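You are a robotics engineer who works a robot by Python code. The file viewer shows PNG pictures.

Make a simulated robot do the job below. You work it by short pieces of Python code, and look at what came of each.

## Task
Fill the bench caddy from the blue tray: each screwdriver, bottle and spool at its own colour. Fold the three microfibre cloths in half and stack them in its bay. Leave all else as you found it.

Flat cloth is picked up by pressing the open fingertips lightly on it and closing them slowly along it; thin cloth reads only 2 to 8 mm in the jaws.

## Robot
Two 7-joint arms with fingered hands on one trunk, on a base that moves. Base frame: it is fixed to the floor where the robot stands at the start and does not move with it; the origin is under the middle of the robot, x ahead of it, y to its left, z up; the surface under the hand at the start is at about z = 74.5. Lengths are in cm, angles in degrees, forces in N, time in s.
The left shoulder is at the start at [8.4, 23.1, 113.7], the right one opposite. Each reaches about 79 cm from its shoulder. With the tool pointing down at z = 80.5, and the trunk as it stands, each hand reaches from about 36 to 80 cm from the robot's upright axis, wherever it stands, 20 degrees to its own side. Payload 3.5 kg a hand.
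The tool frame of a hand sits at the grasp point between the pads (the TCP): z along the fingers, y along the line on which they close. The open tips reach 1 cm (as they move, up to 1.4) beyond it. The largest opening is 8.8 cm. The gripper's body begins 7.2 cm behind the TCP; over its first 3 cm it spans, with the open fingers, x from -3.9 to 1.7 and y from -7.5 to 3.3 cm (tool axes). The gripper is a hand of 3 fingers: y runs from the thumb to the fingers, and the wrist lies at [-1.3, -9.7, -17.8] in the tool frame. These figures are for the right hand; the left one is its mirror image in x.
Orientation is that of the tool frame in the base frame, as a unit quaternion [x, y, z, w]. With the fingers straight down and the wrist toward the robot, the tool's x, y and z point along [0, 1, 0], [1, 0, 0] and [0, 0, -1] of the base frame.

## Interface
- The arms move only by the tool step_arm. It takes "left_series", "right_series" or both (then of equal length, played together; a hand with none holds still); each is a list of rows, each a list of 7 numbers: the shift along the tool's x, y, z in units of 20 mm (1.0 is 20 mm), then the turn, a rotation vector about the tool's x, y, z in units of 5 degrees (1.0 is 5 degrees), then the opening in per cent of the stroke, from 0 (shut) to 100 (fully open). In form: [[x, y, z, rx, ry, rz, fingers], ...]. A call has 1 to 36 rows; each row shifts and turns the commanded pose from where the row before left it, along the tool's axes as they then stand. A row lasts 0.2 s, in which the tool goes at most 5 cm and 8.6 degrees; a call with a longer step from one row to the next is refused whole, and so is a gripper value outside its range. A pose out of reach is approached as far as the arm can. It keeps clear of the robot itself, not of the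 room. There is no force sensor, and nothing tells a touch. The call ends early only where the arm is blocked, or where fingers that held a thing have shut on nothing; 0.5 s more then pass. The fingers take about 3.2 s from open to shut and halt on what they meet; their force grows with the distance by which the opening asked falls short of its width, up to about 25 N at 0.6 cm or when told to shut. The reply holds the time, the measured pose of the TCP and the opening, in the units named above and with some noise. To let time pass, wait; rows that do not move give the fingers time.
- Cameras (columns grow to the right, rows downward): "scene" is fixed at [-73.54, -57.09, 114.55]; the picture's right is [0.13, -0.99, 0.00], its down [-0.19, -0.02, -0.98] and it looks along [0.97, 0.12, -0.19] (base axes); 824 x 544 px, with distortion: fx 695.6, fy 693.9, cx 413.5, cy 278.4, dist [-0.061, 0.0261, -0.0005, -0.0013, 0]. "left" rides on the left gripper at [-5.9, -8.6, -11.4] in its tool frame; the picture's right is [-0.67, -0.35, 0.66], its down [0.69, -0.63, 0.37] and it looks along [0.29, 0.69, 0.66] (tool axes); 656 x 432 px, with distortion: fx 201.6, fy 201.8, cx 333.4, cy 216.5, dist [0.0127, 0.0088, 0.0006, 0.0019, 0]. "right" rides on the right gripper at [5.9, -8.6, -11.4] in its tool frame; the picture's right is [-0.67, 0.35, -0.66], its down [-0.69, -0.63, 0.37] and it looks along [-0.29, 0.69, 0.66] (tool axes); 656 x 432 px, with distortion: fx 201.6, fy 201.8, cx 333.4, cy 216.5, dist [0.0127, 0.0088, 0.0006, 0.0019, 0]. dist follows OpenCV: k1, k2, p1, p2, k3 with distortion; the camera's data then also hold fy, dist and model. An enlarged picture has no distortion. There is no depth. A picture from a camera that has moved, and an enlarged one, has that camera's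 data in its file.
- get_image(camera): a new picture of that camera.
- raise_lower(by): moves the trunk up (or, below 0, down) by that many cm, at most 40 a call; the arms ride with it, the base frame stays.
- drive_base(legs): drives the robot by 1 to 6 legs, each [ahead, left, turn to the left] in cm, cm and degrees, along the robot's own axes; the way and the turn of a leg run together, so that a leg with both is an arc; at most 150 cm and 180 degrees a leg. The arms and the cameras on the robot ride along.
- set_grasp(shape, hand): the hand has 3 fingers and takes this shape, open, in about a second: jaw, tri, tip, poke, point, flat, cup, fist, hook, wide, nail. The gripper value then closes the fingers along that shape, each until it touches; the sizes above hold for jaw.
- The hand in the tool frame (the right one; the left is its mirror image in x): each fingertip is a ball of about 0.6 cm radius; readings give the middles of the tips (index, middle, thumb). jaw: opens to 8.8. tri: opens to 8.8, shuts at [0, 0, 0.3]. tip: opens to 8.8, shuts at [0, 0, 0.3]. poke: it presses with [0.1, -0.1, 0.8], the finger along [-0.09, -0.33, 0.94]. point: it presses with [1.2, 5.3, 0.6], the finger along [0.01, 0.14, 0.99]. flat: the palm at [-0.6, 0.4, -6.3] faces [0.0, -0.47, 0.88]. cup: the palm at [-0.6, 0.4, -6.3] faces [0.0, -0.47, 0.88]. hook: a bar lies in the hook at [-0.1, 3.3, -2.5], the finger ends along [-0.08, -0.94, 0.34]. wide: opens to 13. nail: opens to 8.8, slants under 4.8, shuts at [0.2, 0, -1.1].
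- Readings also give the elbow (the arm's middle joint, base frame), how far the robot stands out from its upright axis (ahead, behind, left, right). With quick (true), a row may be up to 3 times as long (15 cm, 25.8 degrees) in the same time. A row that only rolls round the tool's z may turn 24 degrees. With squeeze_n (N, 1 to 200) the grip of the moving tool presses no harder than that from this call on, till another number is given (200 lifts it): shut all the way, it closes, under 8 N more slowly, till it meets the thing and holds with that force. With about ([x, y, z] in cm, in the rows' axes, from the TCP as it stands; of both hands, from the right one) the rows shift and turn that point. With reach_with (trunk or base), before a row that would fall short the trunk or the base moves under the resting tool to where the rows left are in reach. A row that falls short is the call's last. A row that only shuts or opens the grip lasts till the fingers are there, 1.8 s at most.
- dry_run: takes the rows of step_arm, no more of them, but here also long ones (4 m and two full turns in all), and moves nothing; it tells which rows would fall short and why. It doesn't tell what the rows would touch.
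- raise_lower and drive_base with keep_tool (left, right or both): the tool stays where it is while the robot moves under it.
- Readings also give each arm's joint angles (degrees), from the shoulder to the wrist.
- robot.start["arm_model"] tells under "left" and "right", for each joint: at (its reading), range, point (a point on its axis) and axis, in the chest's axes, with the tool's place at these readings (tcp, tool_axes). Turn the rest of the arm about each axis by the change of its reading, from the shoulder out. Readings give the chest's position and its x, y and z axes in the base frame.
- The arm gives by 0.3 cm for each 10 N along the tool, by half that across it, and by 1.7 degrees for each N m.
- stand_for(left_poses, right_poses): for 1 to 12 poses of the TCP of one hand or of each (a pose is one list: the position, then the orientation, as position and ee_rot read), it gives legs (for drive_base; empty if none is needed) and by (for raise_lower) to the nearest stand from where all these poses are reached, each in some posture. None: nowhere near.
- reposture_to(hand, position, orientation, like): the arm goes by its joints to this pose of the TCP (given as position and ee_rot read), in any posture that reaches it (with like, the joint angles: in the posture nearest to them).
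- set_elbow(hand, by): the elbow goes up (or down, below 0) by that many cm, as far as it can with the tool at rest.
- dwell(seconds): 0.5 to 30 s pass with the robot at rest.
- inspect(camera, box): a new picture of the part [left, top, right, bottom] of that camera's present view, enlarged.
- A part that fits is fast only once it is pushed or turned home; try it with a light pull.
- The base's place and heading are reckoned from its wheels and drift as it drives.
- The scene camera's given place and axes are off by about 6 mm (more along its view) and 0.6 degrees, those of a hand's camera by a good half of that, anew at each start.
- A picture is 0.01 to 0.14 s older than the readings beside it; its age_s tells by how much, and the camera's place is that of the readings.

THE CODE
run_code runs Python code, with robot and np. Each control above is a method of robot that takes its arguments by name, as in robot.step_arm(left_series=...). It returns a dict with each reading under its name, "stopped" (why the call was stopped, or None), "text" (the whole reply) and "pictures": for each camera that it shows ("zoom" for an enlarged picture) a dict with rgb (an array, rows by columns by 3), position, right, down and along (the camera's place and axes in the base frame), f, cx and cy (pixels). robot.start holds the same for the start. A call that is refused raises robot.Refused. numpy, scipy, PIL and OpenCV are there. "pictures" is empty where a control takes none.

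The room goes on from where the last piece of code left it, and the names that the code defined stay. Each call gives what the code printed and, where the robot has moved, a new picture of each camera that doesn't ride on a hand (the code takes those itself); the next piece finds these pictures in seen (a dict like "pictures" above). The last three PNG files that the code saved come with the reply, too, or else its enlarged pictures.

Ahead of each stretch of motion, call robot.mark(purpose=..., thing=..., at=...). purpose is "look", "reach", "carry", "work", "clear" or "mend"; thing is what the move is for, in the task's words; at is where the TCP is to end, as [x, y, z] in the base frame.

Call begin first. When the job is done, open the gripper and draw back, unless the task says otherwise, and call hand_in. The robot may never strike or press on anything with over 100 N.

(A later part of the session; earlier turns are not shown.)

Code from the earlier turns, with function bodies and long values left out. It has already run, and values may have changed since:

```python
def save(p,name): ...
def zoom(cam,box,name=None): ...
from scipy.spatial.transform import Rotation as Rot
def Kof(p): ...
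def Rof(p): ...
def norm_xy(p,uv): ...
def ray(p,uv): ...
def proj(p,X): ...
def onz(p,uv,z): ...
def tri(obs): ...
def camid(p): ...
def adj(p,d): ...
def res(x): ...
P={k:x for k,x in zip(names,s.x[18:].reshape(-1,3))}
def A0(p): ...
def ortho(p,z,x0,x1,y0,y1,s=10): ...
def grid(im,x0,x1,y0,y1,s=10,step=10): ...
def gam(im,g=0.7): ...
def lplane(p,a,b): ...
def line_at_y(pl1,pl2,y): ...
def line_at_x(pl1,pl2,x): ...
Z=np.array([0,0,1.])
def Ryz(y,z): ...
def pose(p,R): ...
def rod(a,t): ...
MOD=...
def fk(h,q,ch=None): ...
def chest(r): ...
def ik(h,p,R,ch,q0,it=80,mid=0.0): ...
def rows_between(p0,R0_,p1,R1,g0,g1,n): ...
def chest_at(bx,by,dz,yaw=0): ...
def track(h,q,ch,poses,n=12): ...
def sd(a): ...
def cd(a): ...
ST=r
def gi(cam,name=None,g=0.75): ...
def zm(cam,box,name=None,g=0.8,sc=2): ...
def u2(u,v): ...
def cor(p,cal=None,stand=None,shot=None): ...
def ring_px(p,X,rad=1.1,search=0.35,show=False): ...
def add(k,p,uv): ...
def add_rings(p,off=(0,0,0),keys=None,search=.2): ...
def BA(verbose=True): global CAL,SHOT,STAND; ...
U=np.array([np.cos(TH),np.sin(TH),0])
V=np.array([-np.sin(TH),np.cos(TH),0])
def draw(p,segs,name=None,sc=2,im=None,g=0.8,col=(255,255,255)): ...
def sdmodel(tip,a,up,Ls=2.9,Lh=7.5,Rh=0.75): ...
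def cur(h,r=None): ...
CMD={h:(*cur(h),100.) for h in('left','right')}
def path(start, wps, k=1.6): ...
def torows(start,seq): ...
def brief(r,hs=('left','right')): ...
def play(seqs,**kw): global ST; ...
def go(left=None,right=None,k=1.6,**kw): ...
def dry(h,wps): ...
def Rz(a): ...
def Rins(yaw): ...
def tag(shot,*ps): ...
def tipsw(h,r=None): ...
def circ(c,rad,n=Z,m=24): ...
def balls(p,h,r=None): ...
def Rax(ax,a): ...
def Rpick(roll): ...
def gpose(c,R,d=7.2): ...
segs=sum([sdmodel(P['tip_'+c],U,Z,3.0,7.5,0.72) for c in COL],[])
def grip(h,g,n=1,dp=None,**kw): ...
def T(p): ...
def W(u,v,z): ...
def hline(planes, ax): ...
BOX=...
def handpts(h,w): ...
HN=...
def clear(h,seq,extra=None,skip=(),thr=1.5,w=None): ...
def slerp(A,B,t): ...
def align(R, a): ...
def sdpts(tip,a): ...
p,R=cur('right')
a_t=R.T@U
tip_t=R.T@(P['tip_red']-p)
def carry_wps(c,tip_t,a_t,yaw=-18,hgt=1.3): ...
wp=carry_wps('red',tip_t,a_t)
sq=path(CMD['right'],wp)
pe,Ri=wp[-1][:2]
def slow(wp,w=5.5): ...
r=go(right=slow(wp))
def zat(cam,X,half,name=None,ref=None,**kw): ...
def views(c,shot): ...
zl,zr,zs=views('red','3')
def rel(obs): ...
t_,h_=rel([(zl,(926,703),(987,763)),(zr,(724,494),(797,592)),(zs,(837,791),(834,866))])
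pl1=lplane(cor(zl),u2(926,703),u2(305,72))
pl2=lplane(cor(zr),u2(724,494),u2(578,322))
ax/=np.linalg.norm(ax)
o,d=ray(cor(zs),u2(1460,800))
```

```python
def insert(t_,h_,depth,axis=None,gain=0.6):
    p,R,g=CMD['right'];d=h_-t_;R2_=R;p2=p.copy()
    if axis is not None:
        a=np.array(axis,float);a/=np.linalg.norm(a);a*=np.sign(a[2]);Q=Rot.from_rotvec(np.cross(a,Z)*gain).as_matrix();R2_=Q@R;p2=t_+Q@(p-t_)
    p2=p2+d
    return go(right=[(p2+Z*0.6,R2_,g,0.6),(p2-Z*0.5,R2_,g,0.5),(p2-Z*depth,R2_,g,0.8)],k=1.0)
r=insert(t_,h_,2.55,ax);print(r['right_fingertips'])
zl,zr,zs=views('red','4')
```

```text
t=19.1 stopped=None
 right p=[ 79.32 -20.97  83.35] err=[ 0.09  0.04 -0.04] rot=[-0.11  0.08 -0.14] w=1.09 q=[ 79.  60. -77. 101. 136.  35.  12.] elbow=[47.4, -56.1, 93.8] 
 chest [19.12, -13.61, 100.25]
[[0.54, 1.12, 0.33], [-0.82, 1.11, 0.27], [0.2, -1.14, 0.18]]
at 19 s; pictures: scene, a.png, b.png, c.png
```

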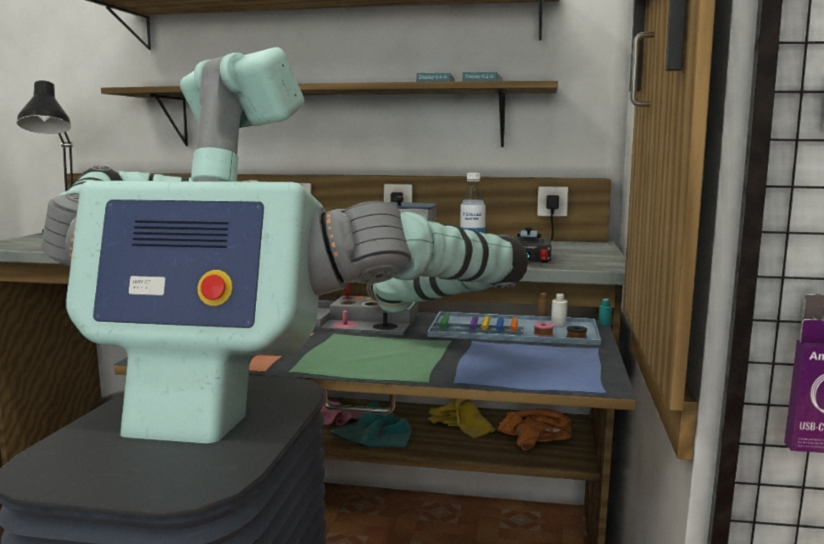

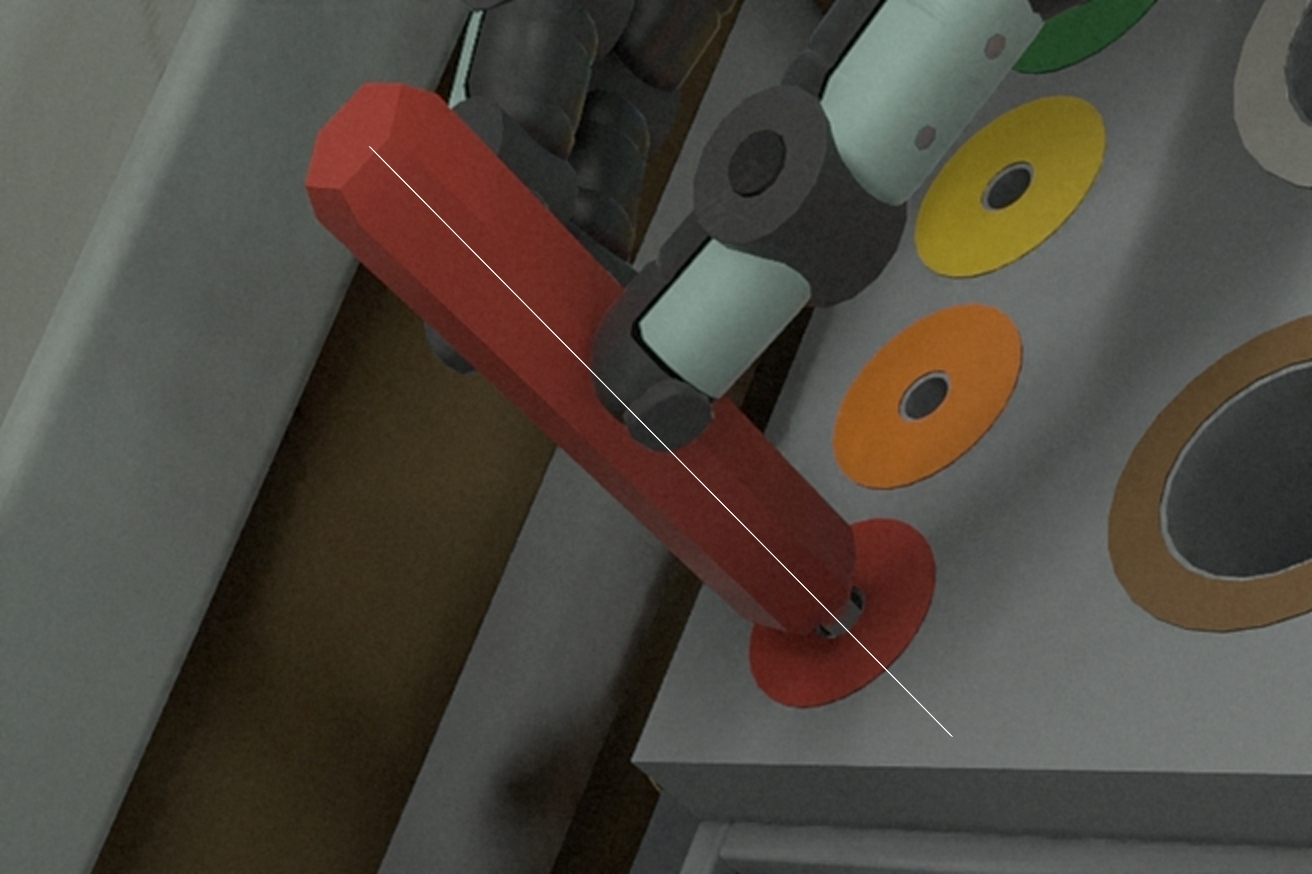

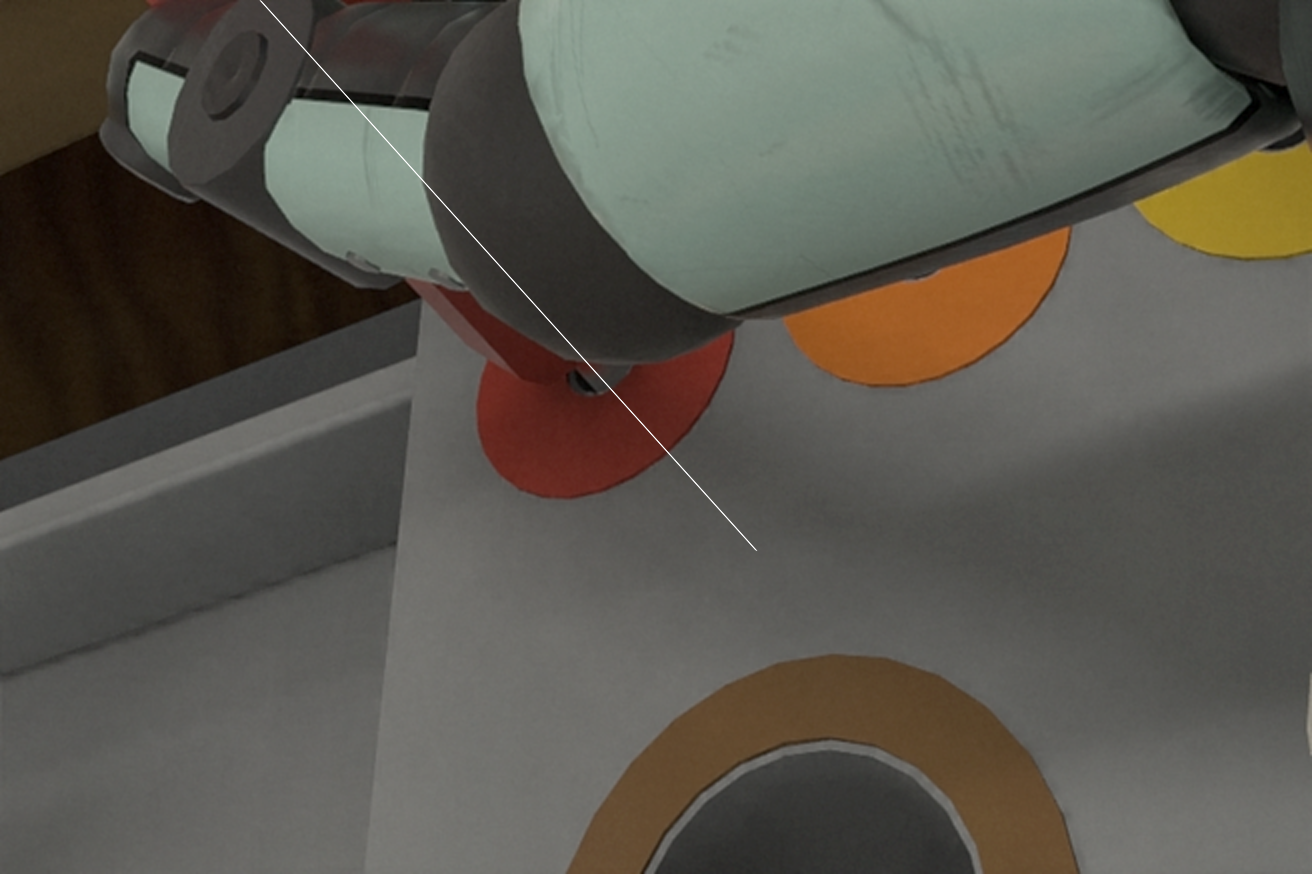

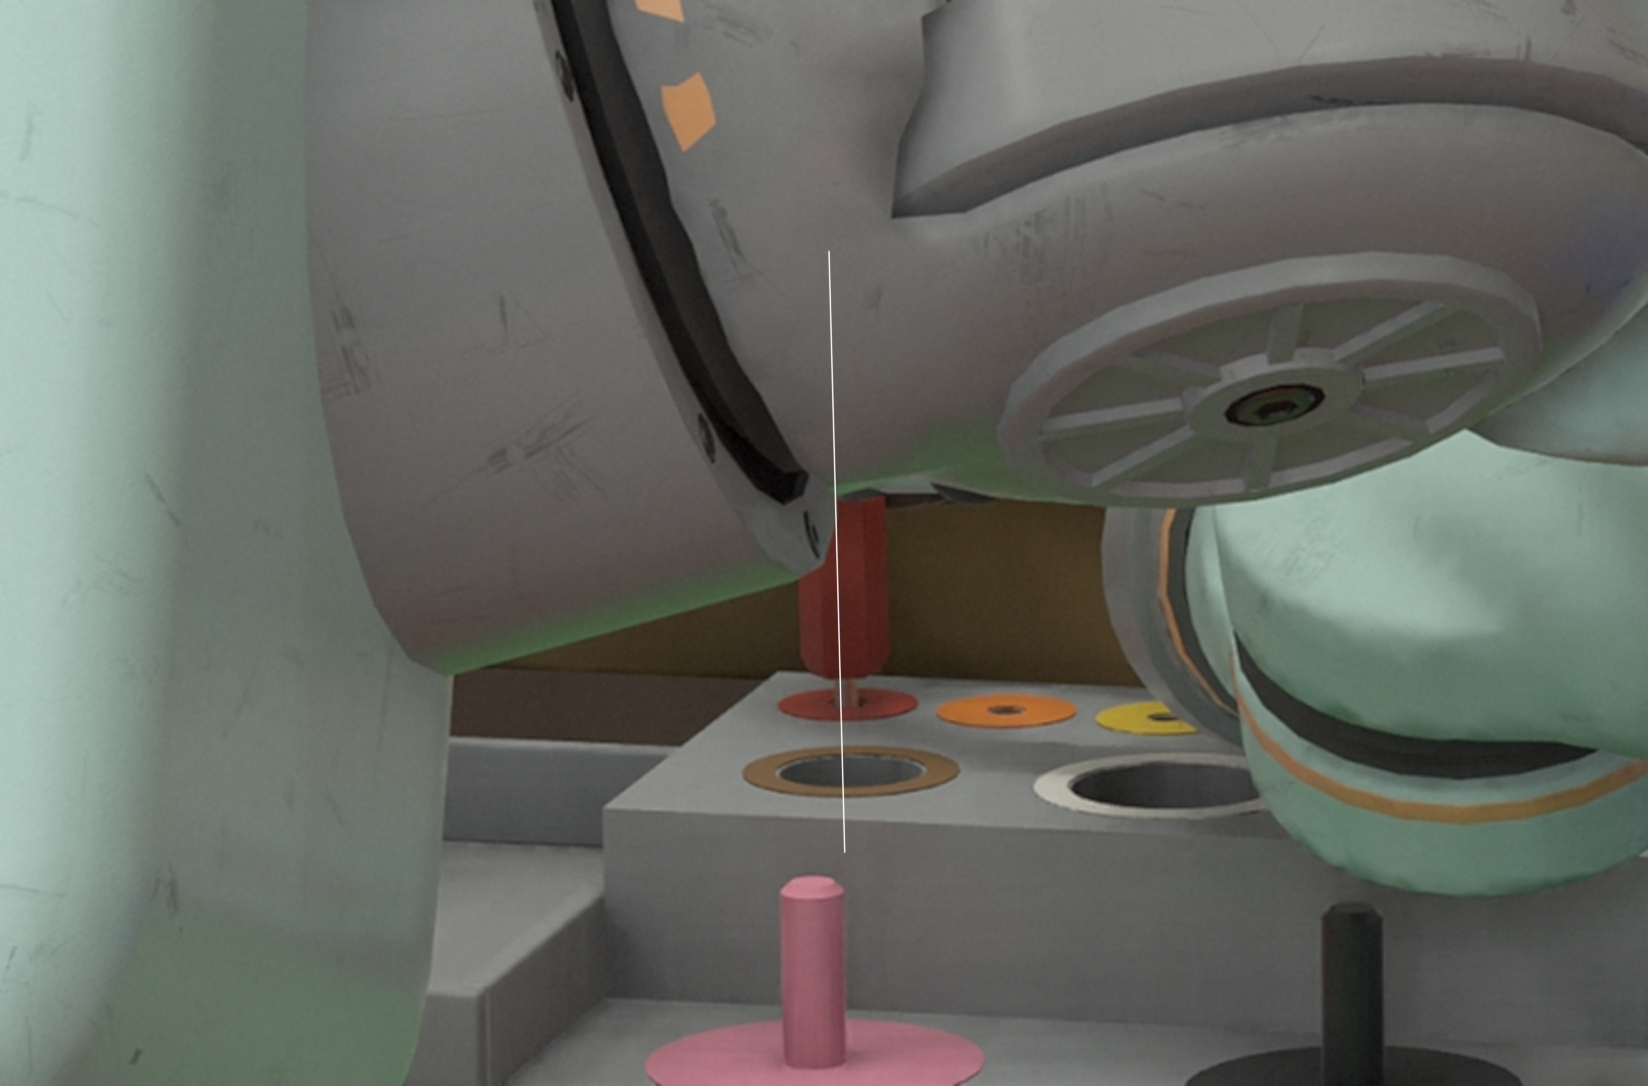

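```python
def back_wps(g,Rp,gp=20):
    p0,R0_,_=CMD['right'];p1=p0-R0_[:,2]*2.6+Z*0.6
    pm=p0+(g-p0)*0.42;pm=pm-U*(pm@U)+U*74.0;pm[2]=86.5
    return [(p1,R0_,27,1.3),(pm,slerp(R0_,Rp,.3),gp),(g+Z*5.5+V*.8,slerp(R0_,Rp,.92),gp),(g+Z*2.2,Rp,gp,1.5),(g+Z*0.12,Rp,gp,0.8)]
def seat(c): BOX['sd_'+c]=(list(T(P['h_'+c])-[.75,.75,0]),list(T(P['h_'+c])+[.75,.75,7.5]))
Rp=Rpick(7);g=gpose('orange',Rp);wp=slow(back_wps(g,Rp));seat('red')
clear('right',path((*CMD['right'][:2],27),wp),skip=('sds',))
robot.mark(purpose='clear',thing='red screwdriver',at=[float(a) for a in wp[0][0]])
grip('right',27,1)
robot.mark(purpose='reach',thing='orange screwdriver',at=[float(a) for a in g])
r=go(right=wp)
s3=zm('scene',[415,270,545,355]);tag('S',s3);draw(s3,segs,'a.png');print(tipsw('right'))
zat('left',[P['h_red'],P['h_red']+Z*8],60,'b.png');
```

```text
clear right 31 {'table': (1.11, 'th', 30), 'spools': (0.97, 'thI', 30), 'sd_red': (0.03, 'idx', 1)}
t=20.3 stopped=None
 right p=[ 79.32 -20.98  83.37] err=[ 0.09  0.03 -0.02] rot=[-0.11  0.08 -0.14] w=2.33 q=[ 79.  60. -77. 101. 136.  35.  12.] elbow=[47.4, -56.1, 93.9] 
 chest [19.11, -13.61, 100.25]
t=26.6 stopped=None
 right p=[ 68.87 -58.9   76.91] err=[ 0.1  -0.03  0.03] rot=[ 0.05 -0.08  0.14] w=1.92 q=[  53.   64.   -4.   56.  145. -124.  -52.] elbow=[39.9, -61.4, 90.1] 
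 chest [19.1, -13.69, 100.24]
[[ 68.54 -57.31  76.76]
 [ 69.9  -57.47  76.93]
 [ 68.85 -60.42  76.48]]
at 27 s; pictures: scene, a.png, b.png
```

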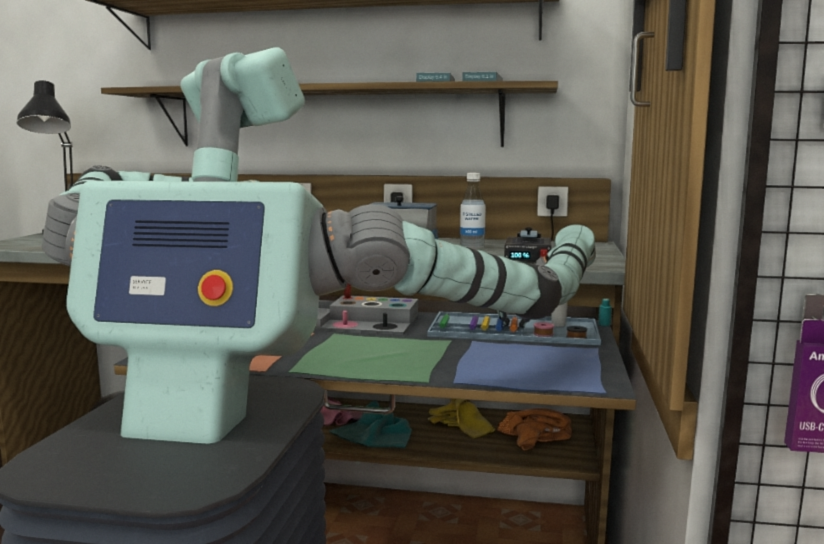

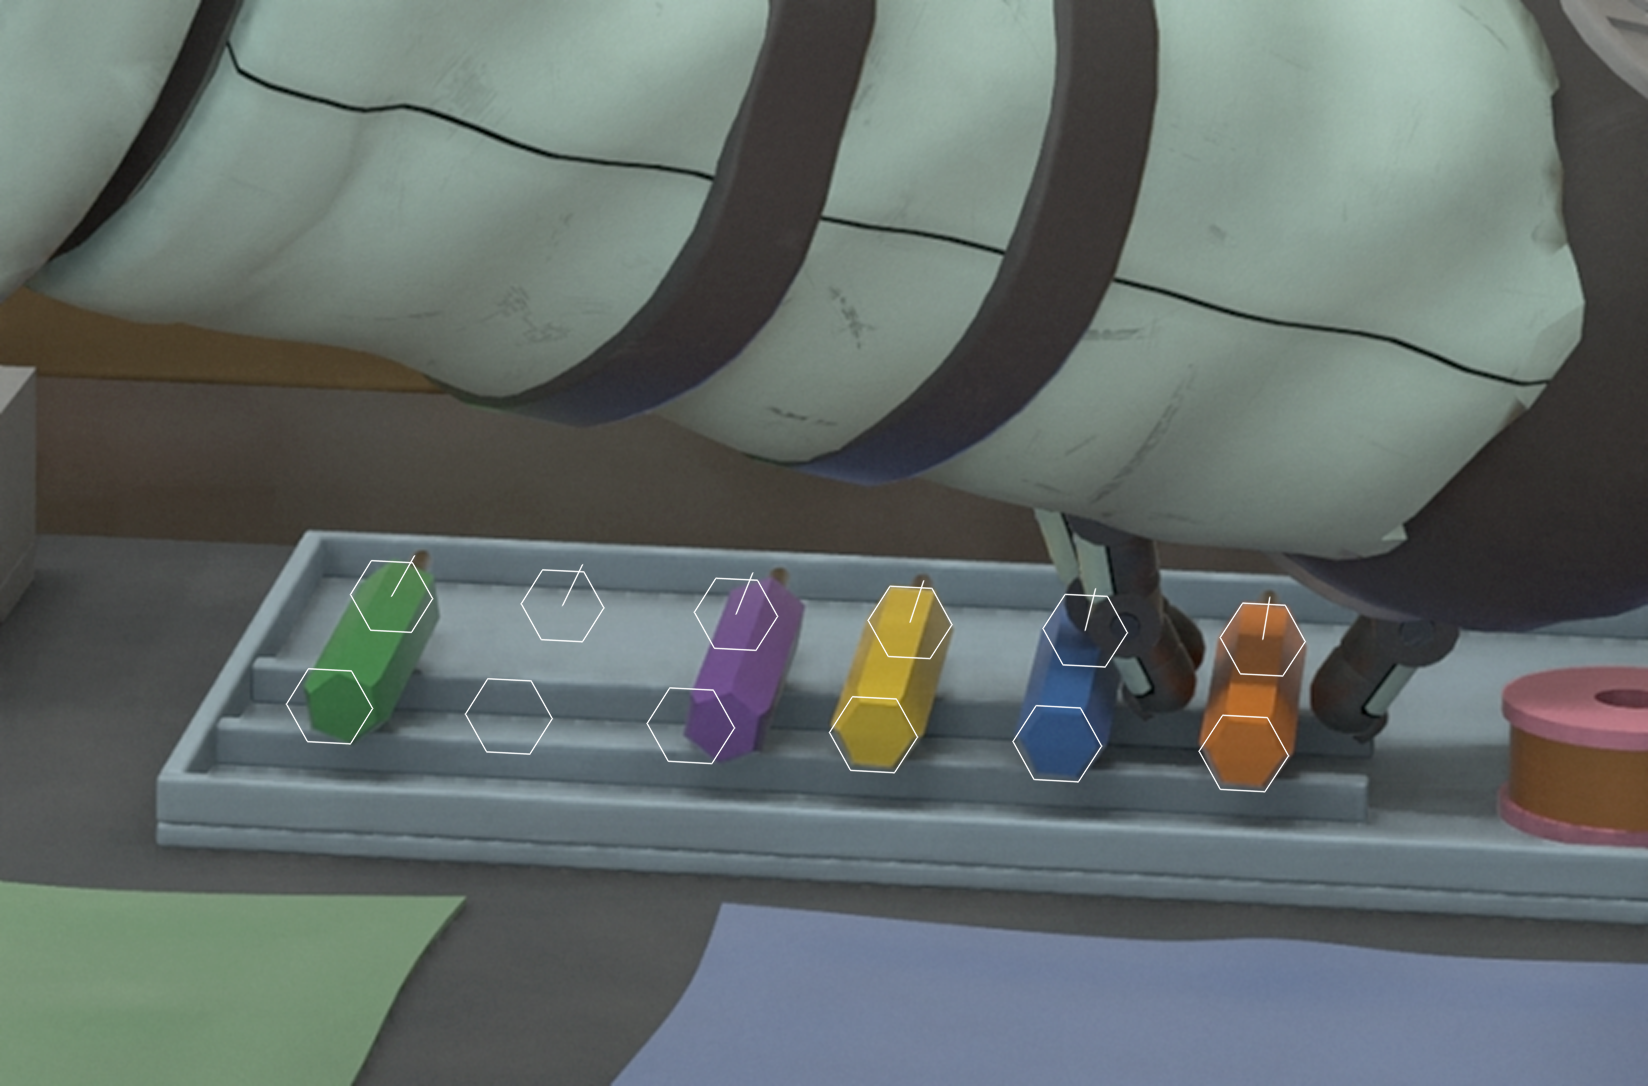

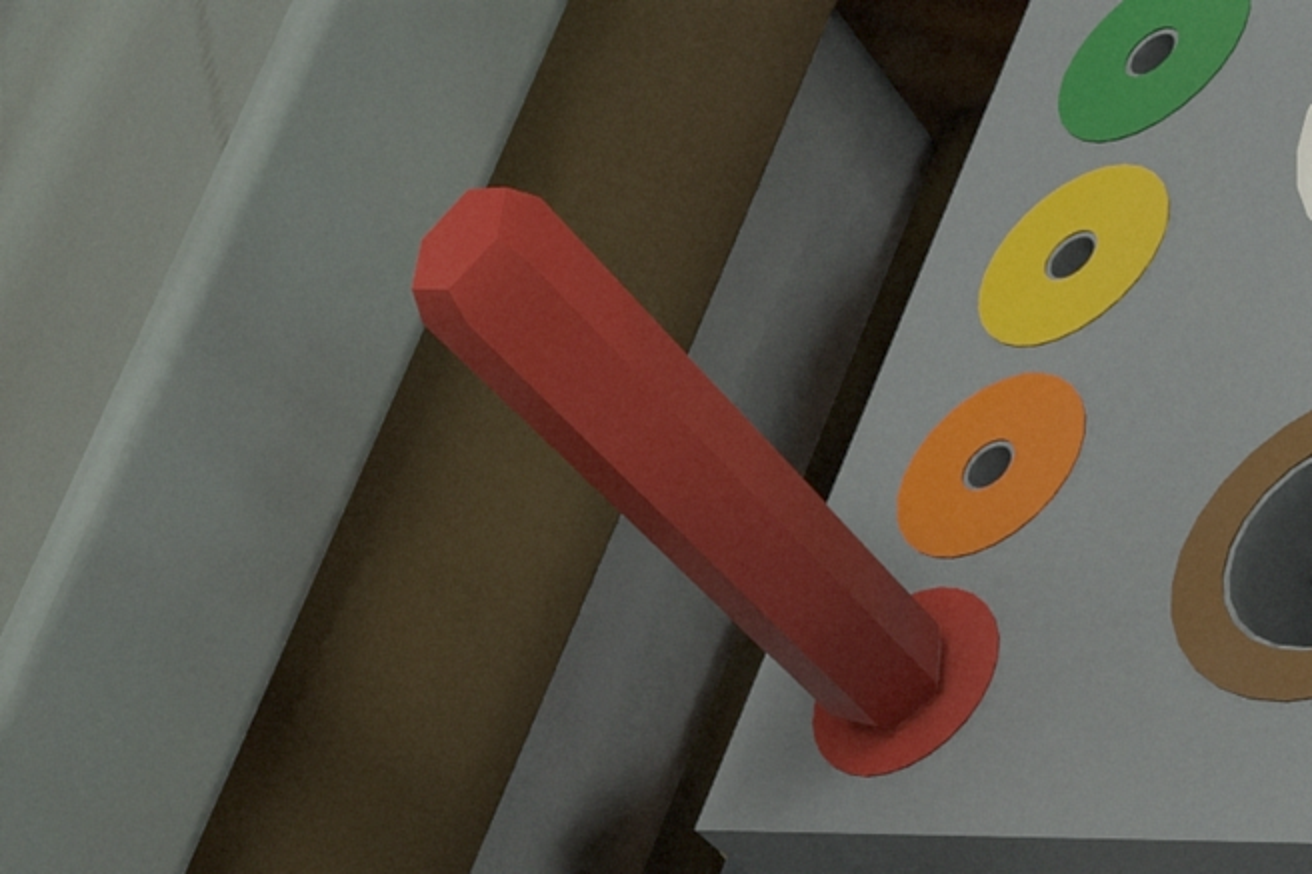

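```python
def elbow(h,by):
    global ST
    ST=robot.set_elbow(hand=h,by=by);brief(ST,[h])
elbow('right',13)
r=grip('right',0,2,dp=-Z*0.15,squeeze_n=12);print(r['right_fingertips'])
def carry_sd(c,yaw=-18,tipw=None,axw=None):
    global tip_t,a_t,zl,zr,zs
    p,R=cur('right');a_t=R.T@(U if axw is None else axw);tip_t=R.T@((P['tip_'+c] if tipw is None else tipw)-p)
    wp=slow(carry_wps(c,tip_t,a_t,yaw));sq=path(CMD['right'],wp);clear('right',sq[6:],sdpts(tip_t,a_t),w=1.3,thr=1.2)
    robot.mark(purpose='carry',thing=c+' screwdriver',at=[float(a) for a in wp[-1][0]-Z*4.1])
    r=go(right=wp);print(r['right_fingertips'])
    zl,zr,zs=views(c,c)
if 0.8<r['right_width']<1.6 and r['right_elbow'][2]>98: carry_sd('orange')
```

```text
t=27.7 stopped=None
 right p=[ 68.78 -58.93  76.92] err=[ 0.01 -0.06  0.04] rot=[ 0.05 -0.08  0.14] w=1.92 q=[  61.   79.  -41.   57.  162. -103.  -70.] elbow=[39.1, -63.5, 96.2] 
 chest [19.11, -13.69, 100.19]
t=28.6 stopped=None
 right p=[ 68.81 -58.91  76.77] err=[ 0.04 -0.04  0.04] rot=[ 0.05 -0.08  0.14] w=1.17 q=[  61.   78.  -40.   57.  162. -103.  -70.] elbow=[39.1, -63.5, 96.1] 
 chest [19.1, -13.68, 100.19]
[[0.5, 1.09, 0.29], [-0.94, 1.09, 0.3], [0.05, -1.16, 0.21]]
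at 29 s; pictures: scene
```

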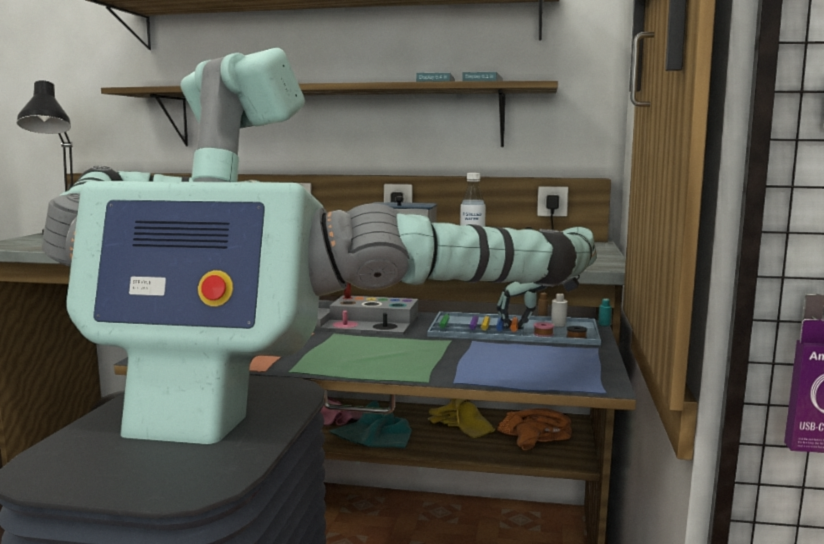

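```python
carry_sd('orange')
```

```text
clear right 23 {'block': (1.1, 'obj0', 22)}
STOPPED time: 34.6
left_position: [73.97, -8.92, 84.44]
left_ee_rot: [0.889, 0.457, -0.001, 0.0]
left_width: 8.77
left_shape: jaw
left_fingertips: [[-0.49, 4.89, 0.18], [0.87, 4.96, 0.31], [-0.01, -5.05, 0.04]]
left_joint angles: [109.2, 55.2, -81.7, 97.2, 92.7, -61.5, 55.1]
left_elbow: [52.1, 22.5, 105.2]
right_position: [77.63, -26.58, 87.94]
right_ee_rot: [0.601, 0.481, 0.529, -0.358]
right_width: 1.16
right_shape: jaw
right_fingertips: [[0.5, 1.09, 0.29], [-0.94, 1.09, 0.3], [0.1, -1.1, 0.16]]
right_joint angles: [46.3, 46.2, -17.5, 104.7, 57.6, -30.5, 91.7]
right_elbow: [39.8, -55.6, 81.0]
right joints allow a turn about the tool's z of: [120.0, -360.0]
trunk travel left (down, up): [-9.5, 36.0]
robot x, y, heading: [11.8, -13.52, -0.4]
stands out: [70.0, 24.0, 43.0, 50.0]
chest position: [18.9, -13.56, 100.21]
chest axes: [[0.9417, -0.0047, -0.3364], [0.0049, 1.0, -0.0001], [0.3364, -0.0016, 0.9417]]
stopped in row 27 (right hand): the arm was blocked; the commanded pose is now the measured one
t=34.6 stopped=stopped in row 27 (right hand): the arm was blocked; the commanded pose is now the measured one
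 right p=[ 77.63 -26.58  87.94] err=[0. 0. 0.] rot=[0. 0. 0.] w=1.16 q=[ 46.  46. -18. 105.  58. -30.  92.] elbow=[39.8, -55.6, 81.0] 
 chest [18.9, -13.56, 100.21]
[[0.5, 1.09, 0.29], [-0.94, 1.09, 0.3], [0.1, -1.1, 0.16]]
at 35 s; pictures: scene, a.png, b.png, c.png
```

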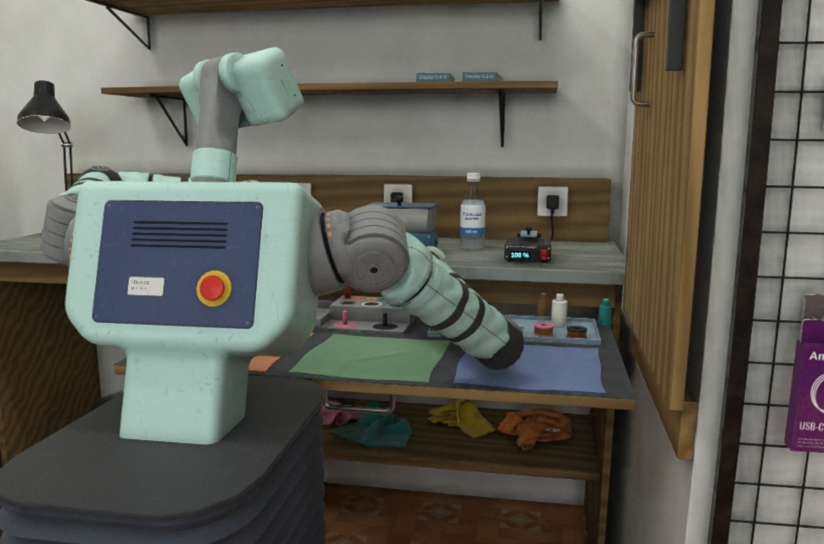

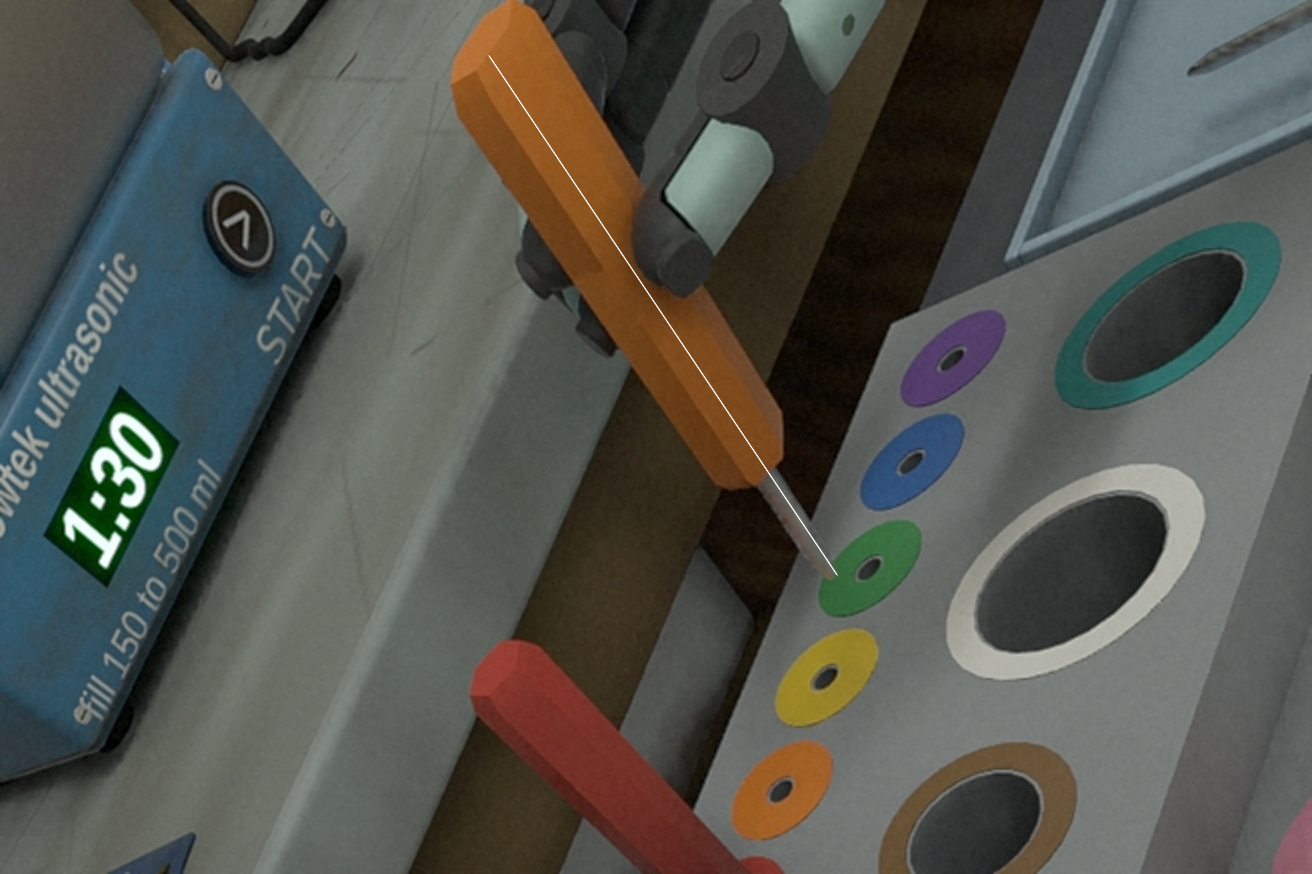

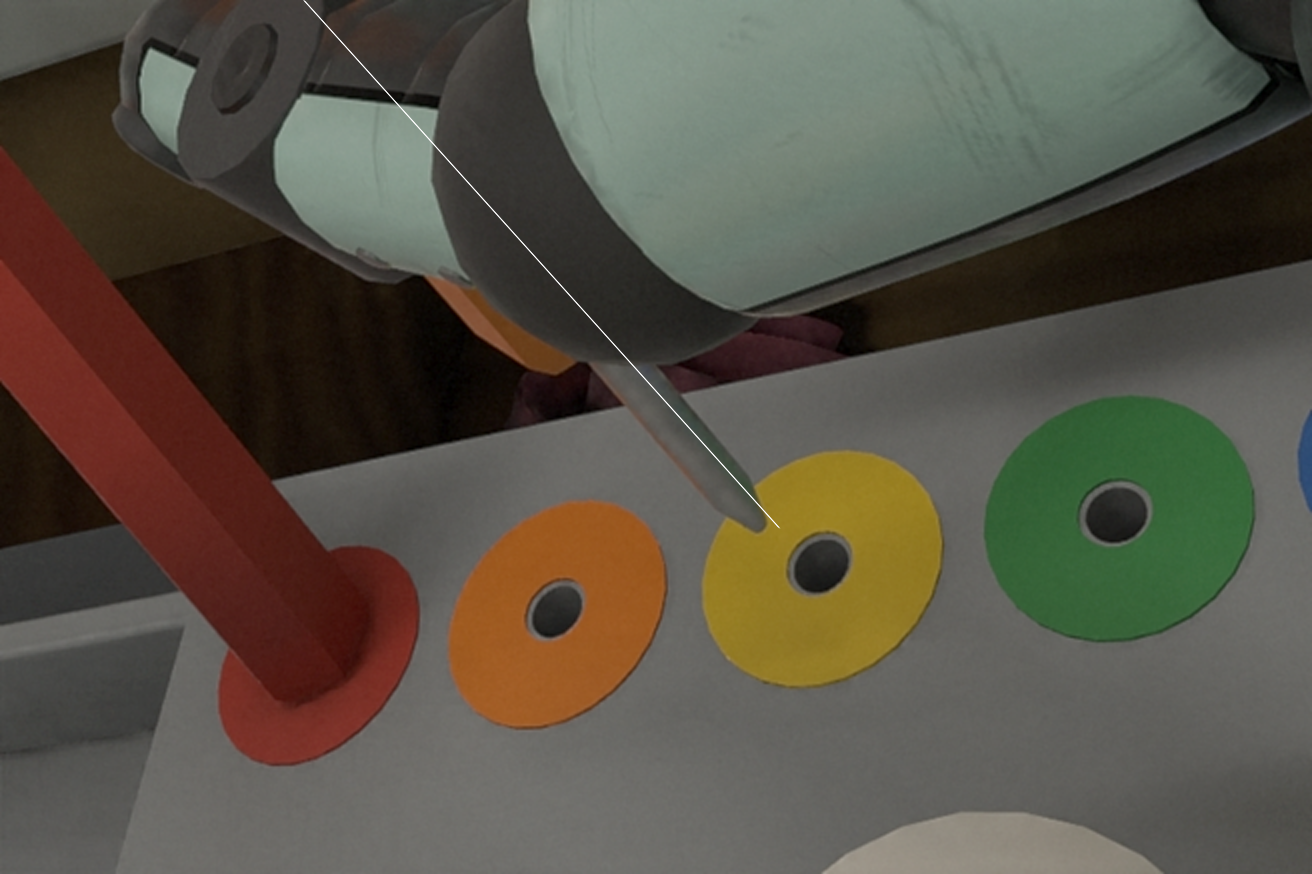

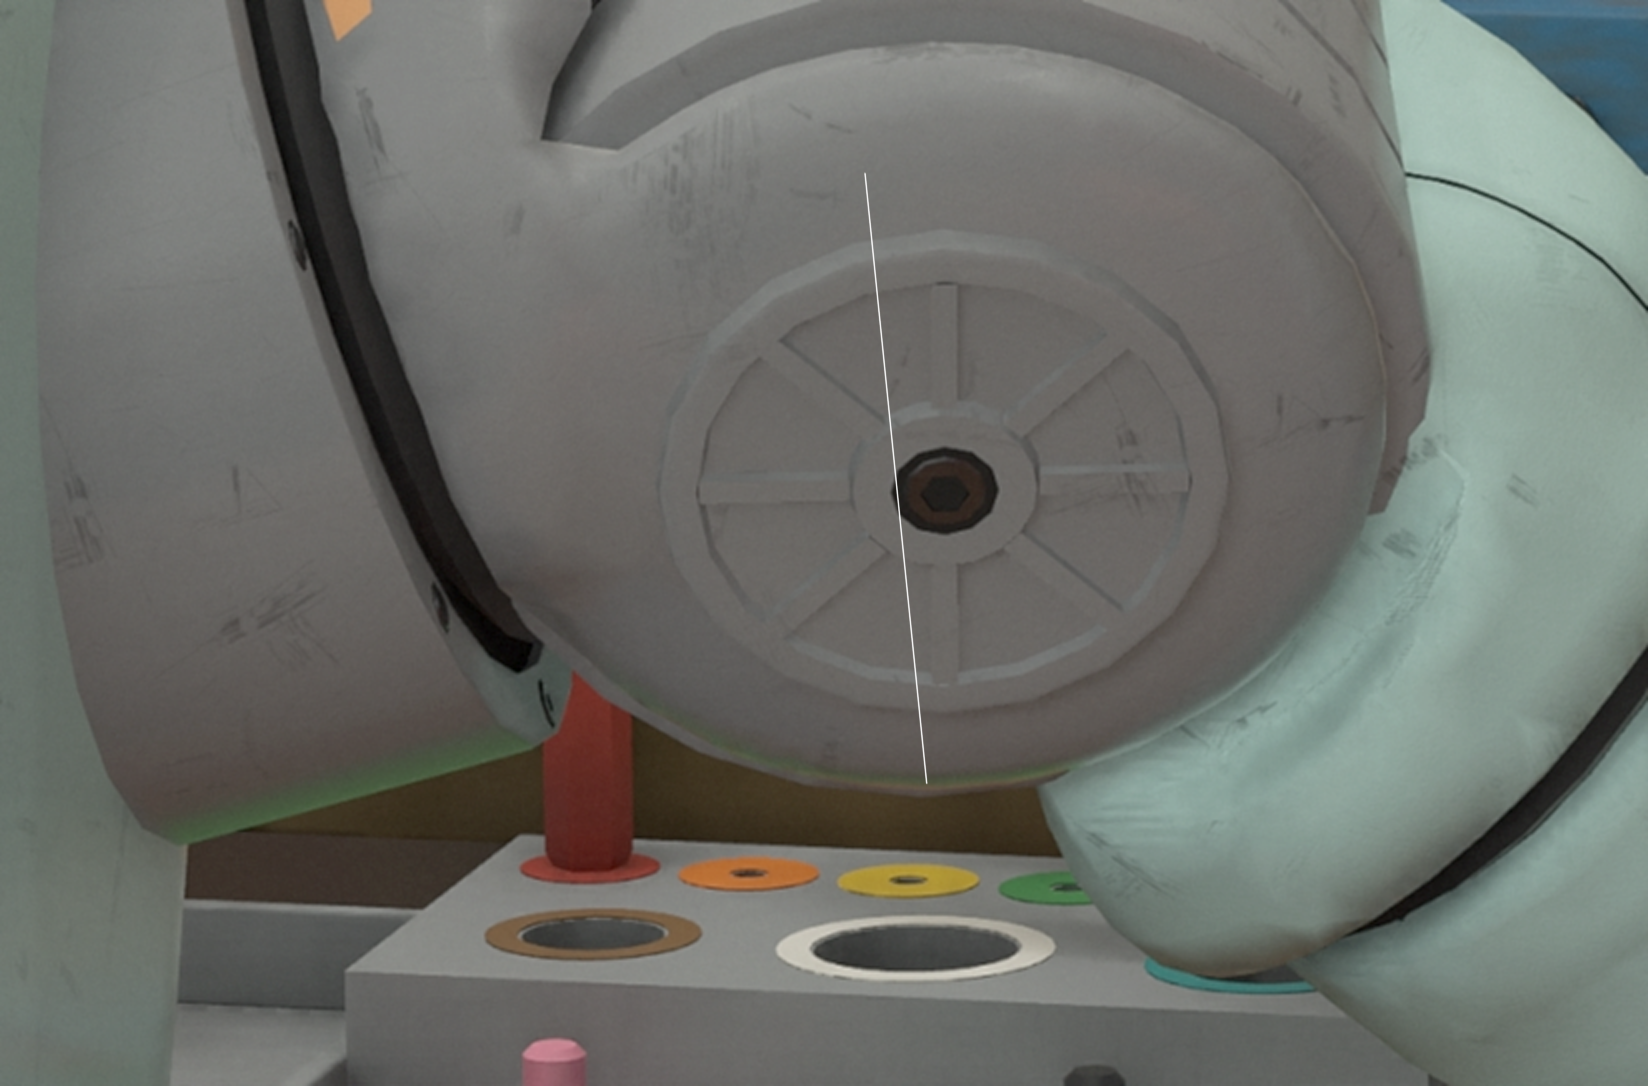

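```python
def manifold(h,q,ch,step=4,n=40):
    p,R,_,_=fk(h,q,ch);out=[]
    for sgn in (1,-1):
        qq=np.array(q,float);prev=None;lst=[]
        for i in range(n):
            pp,RR,pts,axs=fk(h,qq,ch);J=np.r_[np.cross(axs,pp-pts).T,20*axs.T];nv=np.linalg.svd(J)[2][-1]
            if prev is None: nv=nv*sgn
            elif nv@prev<0: nv=-nv
            prev=nv;qn=qq+nv*step
            if np.any(qn<MOD[h]['rng'][:,0]+2) or np.any(qn>MOD[h]['rng'][:,1]-2): break
            qq,e,pts=ik(h,p,R,ch,qn);lst.append((qq.copy(),pts[3].copy()))
        out=out[::-1]+lst if sgn==-1 else lst
    return out
for q,e in manifold('right',ST['right_joint angles'],chest(ST),6,40)[::3]: print(q.round(0),e.round(0))
def sim(h,q,ch,seq,wt=None,kc=0.0,sub=2,show=False):
    m=MOD[h];q=np.array(q,float);lo,hi=m['rng'][:,0]+2,m['rng'][:,1]-2;mid=(lo+hi)/2;half=(hi-lo)/2
    wt=np.ones(7) if wt is None else np.array(wt,float);p0,R0_,_,_=fk(h,q,ch);off=p0-CMD[h][0] if False else 0;E=[];Q=[]
    for p1,R1_,_ in seq:
        for s in range(1,sub+1):
            p=p0+(p1-p0)*s/sub;R=slerp(R0_,R1_,s/sub)
            for it in range(4):
                pp,RR,pts,axs=fk(h,q,ch);e=np.r_[p-pp,20*Rot.from_matrix(R@RR.T).as_rotvec()];J=np.r_[np.cross(axs,pp-pts).T,20*axs.T];w=wt.copy()
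                for _ in range(2):
                    Jw=J*w;pinv=w[:,None]*(Jw.T@np.linalg.inv(Jw@Jw.T+0.5*np.eye(6)));dq=pinv@e
                    if it==0 and kc: dq+=(np.eye(7)-pinv@J)@(-kc*((q-mid)/half)**3*(w>0))
                    w=np.where(((q<=lo+.01)&(dq<0))|((q>=hi-.01)&(dq>0)),0,w)
                q=np.clip(q+np.degrees(dq),lo,hi)
        p0,R0_=p1,R1_;E.append(pts[3]);Q.append(q.copy())
        if show: print(q.round(0),pts[3].round(0),'%.2f'%np.linalg.norm(e))
    return np.array(Q),np.array(E)
# replay the two carries
ch=chest(ST);sv=CMD['right']
for c,roll,qs,nrow in(('red',5,[77,84,-66,82,157,-73,-68],99),('orange',7,[61,78,-40,57,162,-103,-70],26)):
    Rp=Rpick(roll);g=gpose(c,Rp);CMD['right']=(g,Rp,0);sq=path(CMD['right'],slow(carry_wps(c,Rp.T@(P['tip_'+c]-g),Rp.T@U)))[:nrow]
    for kc in (0,.01,.03,.1):
        Q,E=sim('right',qs,ch,sq,kc=kc);print(c,kc,Q[-1].round(0),E[-1].round(0),E[:,2].min().round())
CMD['right']=sv
```

```text
[ 63.  68. -50. 106.  -3. -16. 167.] [ 42. -60.  92.]
[ 60.  66. -45. 106.   8. -16. 153.] [ 42. -60.  91.]
[ 58.  64. -41. 105.  19. -16. 140.] [ 42. -60.  89.]
[ 55.  61. -36. 105.  30. -18. 127.] [ 41. -59.  88.]
[ 52.  57. -31. 105.  40. -20. 115.] [ 41. -59.  86.]
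[ 49.  53. -25. 105.  50. -24. 103.] [ 40. -57.  84.]
[ 46.  44. -15. 105.  60. -33.  88.] [ 40. -55.  80.]
[ 44.  35.  -7. 105.  64. -42.  80.] [ 39. -51.  77.]
[ 43.  25.   2. 104.  67. -52.  73.] [ 39. -47.  75.]
[ 44.  14.  10. 105.  68. -62.  67.] [ 39. -42.  74.]
[ 47.   4.  19. 105.  68. -73.  62.] [ 40. -37.  73.]
[ 51.  -5.  29. 105.  67. -82.  57.] [ 40. -32.  74.]
[ 57. -14.  40. 105.  66. -91.  53.] [ 41. -28.  76.]
[ 64. -20.  52. 106.  64. -99.  48.] [ 42. -24.  79.]
code28:29: RuntimeWarning: invalid value encountered in arccos
  w=R@a;ax=np.cross(w,-Z);return Rot.from_rotvec(ax/np.linalg.norm(ax)*np.arccos(-w[2])).as_matrix()@R
numpy/linalg/_linalg.py:2431: RuntimeWarning: invalid value encountered in det
  r = _umath_linalg.det(a, signature=signature)
Traceback (most recent call last):
  File "code35", line 35, in <module>
    Rp=Rpick(roll);g=gpose(c,Rp);CMD['right']=(g,Rp,0);sq=path(CMD['right'],slow(carry_wps(c,Rp.T@(P['tip_'+c]-g),Rp.T@U)))[:nrow]
                                                                                 ~~~~~~~~~^^^^^^^^^^^^^^^^^^^^^^^^^^^^^^^
  File "code28", line 35, in carry_wps
    return [(p0+Z*2.5,R0_,0,1.5),(p0+Z*5.5+V*1.0,slerp(R0_,Ri,.12),0),(pm,slerp(R0_,Ri,.75),0),(pe+Z*.8-U*.5,Ri,0),(pe,Ri,0,1.0)]
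                                                 ~~~~~^^^^^^^^^^^^
  File "code28", line 26, in slerp
    def slerp(A,B,t): return A@Rot.from_rotvec(Rot.from_matrix(A.T@B).as_rotvec()*t).as_matrix()
                                               ~~~~~~~~~~~~~~~^^^^^^^
numpy.linalg.LinAlgError: SVD did not converge
at 35 s; pictures: none, as the robot has not moved
```

```python
CMD['right']=sv
def align(R,a):
    w=R@a;w=w/np.linalg.norm(w);ax=np.cross(w,-Z);n=np.linalg.norm(ax)
    return R if n<1e-9 else Rot.from_rotvec(ax/n*np.arctan2(n,-w[2])).as_matrix()@R
def carry_wps(c,tip_t,a_t,yaw=-18,hgt=1.3,start=None):
    Ri=align(Rins(yaw),a_t);p0,R0_,_=start or CMD['right'];pe=P['h_'+c]+Z*hgt-Ri@tip_t
    pm=p0+(pe-p0)*0.62;pm=pm-U*(pm@U)+U*74.5;pm[2]=87
    return [(p0+Z*2.5,R0_,0,1.5),(p0+Z*5.5+V*1.0,slerp(R0_,Ri,.12),0),(pm,slerp(R0_,Ri,.75),0),(pe+Z*.8-U*.5,Ri,0),(pe,Ri,0,1.0)]
for c,roll,qs,nrow in(('red',5,[77,84,-66,82,157,-73,-68],99),('orange',7,[61,78,-40,57,162,-103,-70],26)):
    Rp=Rpick(roll);g=gpose(c,Rp);s0=(g,Rp,0);sq=path(s0,slow(carry_wps(c,Rp.T@(P['tip_'+c]-g),Rp.T@U,start=s0)))[:nrow]
    for kc in (0,.01,.03,.1):
        Q,E=sim('right',qs,ch,sq,kc=kc);print(c,len(sq),kc,Q[-1].round(0),E[-1].round(0),E[:,2].min().round())
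    sim('right',qs,ch,sq,show=True)
print(CMD['right'])
```

```text
red 29 0 [ 70.  59. -57. 102. 161.  28. -15.] [ 46. -56.  91.] 91.0
red 29 0.01 [ 73.  60. -62. 102. 157.  29.  -8.] [ 46. -57.  92.] 92.0
red 29 0.03 [ 79.  62. -70. 102. 149.  31.   3.] [ 47. -57.  95.] 92.0
red 29 0.1 [ 92.  64. -88. 103. 138.  36.  20.] [ 48. -56.  99.] 88.0
[ 76.  83. -66.  81. 157. -73. -69.] [ 40. -63. 100.] 0.00
[ 77.  83. -66.  81. 158. -74. -68.] [ 40. -63. 100.] 0.00
[ 78.  84. -66.  81. 159. -75. -66.] [ 40. -63. 101.] 0.00
[ 79.  84. -66.  81. 161. -76. -64.] [ 40. -63. 101.] 0.00
[ 75.  84. -59.  80. 162. -78. -58.] [ 40. -63. 100.] 0.00
[ 70.  82. -52.  79. 162. -80. -52.] [ 40. -63.  99.] 0.00
[ 67.  81. -47.  79. 162. -79. -48.] [ 40. -63.  98.] 0.00
[ 65.  80. -44.  79. 162. -77. -44.] [ 40. -63.  97.] 0.00
[ 63.  79. -42.  80. 162. -75. -40.] [ 39. -63.  97.] 0.00
[ 62.  78. -40.  81. 162. -72. -37.] [ 39. -63.  96.] 0.00
[ 60.  77. -39.  82. 162. -68. -34.] [ 39. -63.  96.] 0.00
[ 59.  77. -38.  84. 162. -64. -32.] [ 39. -63.  95.] 0.00
[ 58.  77. -38.  85. 162. -59. -29.] [ 39. -63.  95.] 0.00
[ 57.  76. -37.  87. 162. -54. -27.] [ 39. -63.  95.] 0.00
[ 56.  76. -37.  89. 162. -49. -26.] [ 39. -63.  94.] 0.00
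[ 55.  76. -38.  92. 162. -43. -24.] [ 38. -63.  94.] 0.00
[ 55.  76. -38.  94. 161. -37. -22.] [ 38. -63.  94.] 0.00
[ 54.  76. -39.  97. 161. -31. -20.] [ 38. -63.  94.] 0.00
[ 54.  75. -40.  99. 160. -24. -18.] [ 38. -63.  94.] 0.00
[ 55.  75. -41. 101. 160. -17. -17.] [ 38. -63.  93.] 0.00
[ 57.  74. -44. 103. 159. -10. -15.] [ 39. -63.  93.] 0.00
[ 60.  73. -48. 104. 159.  -3. -14.] [ 40. -62.  93.] 0.00
[ 63.  71. -51. 105. 159.   5. -14.] [ 41. -61.  93.] 0.00
[ 66.  68. -55. 105. 160.  12. -14.] [ 43. -60.  93.] 0.00
[ 69.  65. -57. 105. 161.  19. -14.] [ 44. -59.  93.] 0.00
[ 70.  62. -58. 104. 161.  26. -15.] [ 45. -58.  92.] 0.00
[ 71.  59. -58. 103. 161.  28. -15.] [ 46. -57.  91.] 0.00
[ 70.  59. -58. 102. 161.  28. -15.] [ 46. -56.  91.] 0.00
[ 70.  59. -57. 102. 161.  28. -15.] [ 46. -56.  91.] 0.00
orange 26 0 [ 76.  69. -68. 105. 145.  24.   8.] [ 45. -59.  96.] 89.0
orange 26 0.01 [ 79.  70. -72. 105. 141.  25.  14.] [ 45. -59.  97.] 88.0
orange 26 0.03 [ 85.  71. -80. 105. 135.  28.  22.] [ 45. -59.  99.] 86.0
orange 26 0.1 [ 45.  31.  -7. 103.  58. -42.  86.] [ 40. -49.  76.] 76.0
[  62.   77.  -41.   54.  162. -104.  -70.] [ 40. -63.  96.] 0.00
[  62.   77.  -40.   55.  162. -105.  -68.] [ 40. -63.  96.] 0.00
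[  62.   77.  -37.   55.  162. -107.  -65.] [ 40. -63.  96.] 0.00
[  61.   76.  -32.   54.  162. -111.  -59.] [ 40. -63.  96.] 0.00
[  60.   74.  -25.   53.  162. -115.  -52.] [ 40. -63.  95.] 0.00
[  59.   72.  -20.   52.  162. -117.  -45.] [ 40. -62.  94.] 0.00
[  58.   71.  -17.   53.  162. -116.  -40.] [ 40. -62.  94.] 0.00
[  57.   70.  -16.   55.  162. -112.  -36.] [ 40. -62.  93.] 0.00
[  55.   70.  -15.   58.  162. -108.  -32.] [ 40. -62.  93.] 0.00
[  53.   70.  -15.   61.  162. -103.  -29.] [ 39. -62.  92.] 0.00
[ 51.  70. -14.  64. 161. -98. -27.] [ 39. -63.  92.] 0.00
[ 50.  69. -13.  67. 161. -92. -24.] [ 38. -63.  91.] 0.00
[ 48.  69. -13.  70. 160. -86. -21.] [ 38. -63.  91.] 0.00
[ 46.  69. -13.  74. 159. -79. -19.] [ 37. -63.  90.] 0.00
[ 44.  69. -12.  77. 157. -73. -16.] [ 37. -63.  90.] 0.00
[ 43.  68. -12.  81. 156. -66. -13.] [ 36. -63.  89.] 0.00
[ 41.  68. -13.  84. 154. -59. -11.] [ 36. -63.  89.] 0.00
[ 40.  68. -13.  88. 152. -52.  -8.] [ 35. -63.  89.] 0.00
[ 39.  69. -15.  92. 150. -44.  -4.] [ 35. -63.  89.] 0.00
[ 39.  69. -17.  95. 147. -36.  -1.] [ 35. -63.  89.] 0.00
[ 41.  70. -21.  98. 144. -27.   3.] [ 36. -63.  89.] 0.00
[ 45.  70. -28. 101. 140. -17.   7.] [ 37. -63.  90.] 0.00
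[ 52.  72. -38. 103. 136.  -6.  12.] [ 38. -63.  92.] 0.00
[ 62.  73. -51. 104. 136.   6.  14.] [ 41. -62.  94.] 0.00
[ 71.  72. -62. 105. 141.  16.  12.] [ 43. -61.  95.] 0.00
[ 76.  69. -68. 105. 145.  24.   8.] [ 45. -59.  96.] 0.00
(array([ 77.63, -26.58,  87.94]), array([[-0.02,  0.96,  0.29],
       [ 0.2 , -0.28,  0.94],
       [ 0.98,  0.08, -0.18]]), np.float64(0.0))
at 35 s; pictures: none, as the robot has not moved
```

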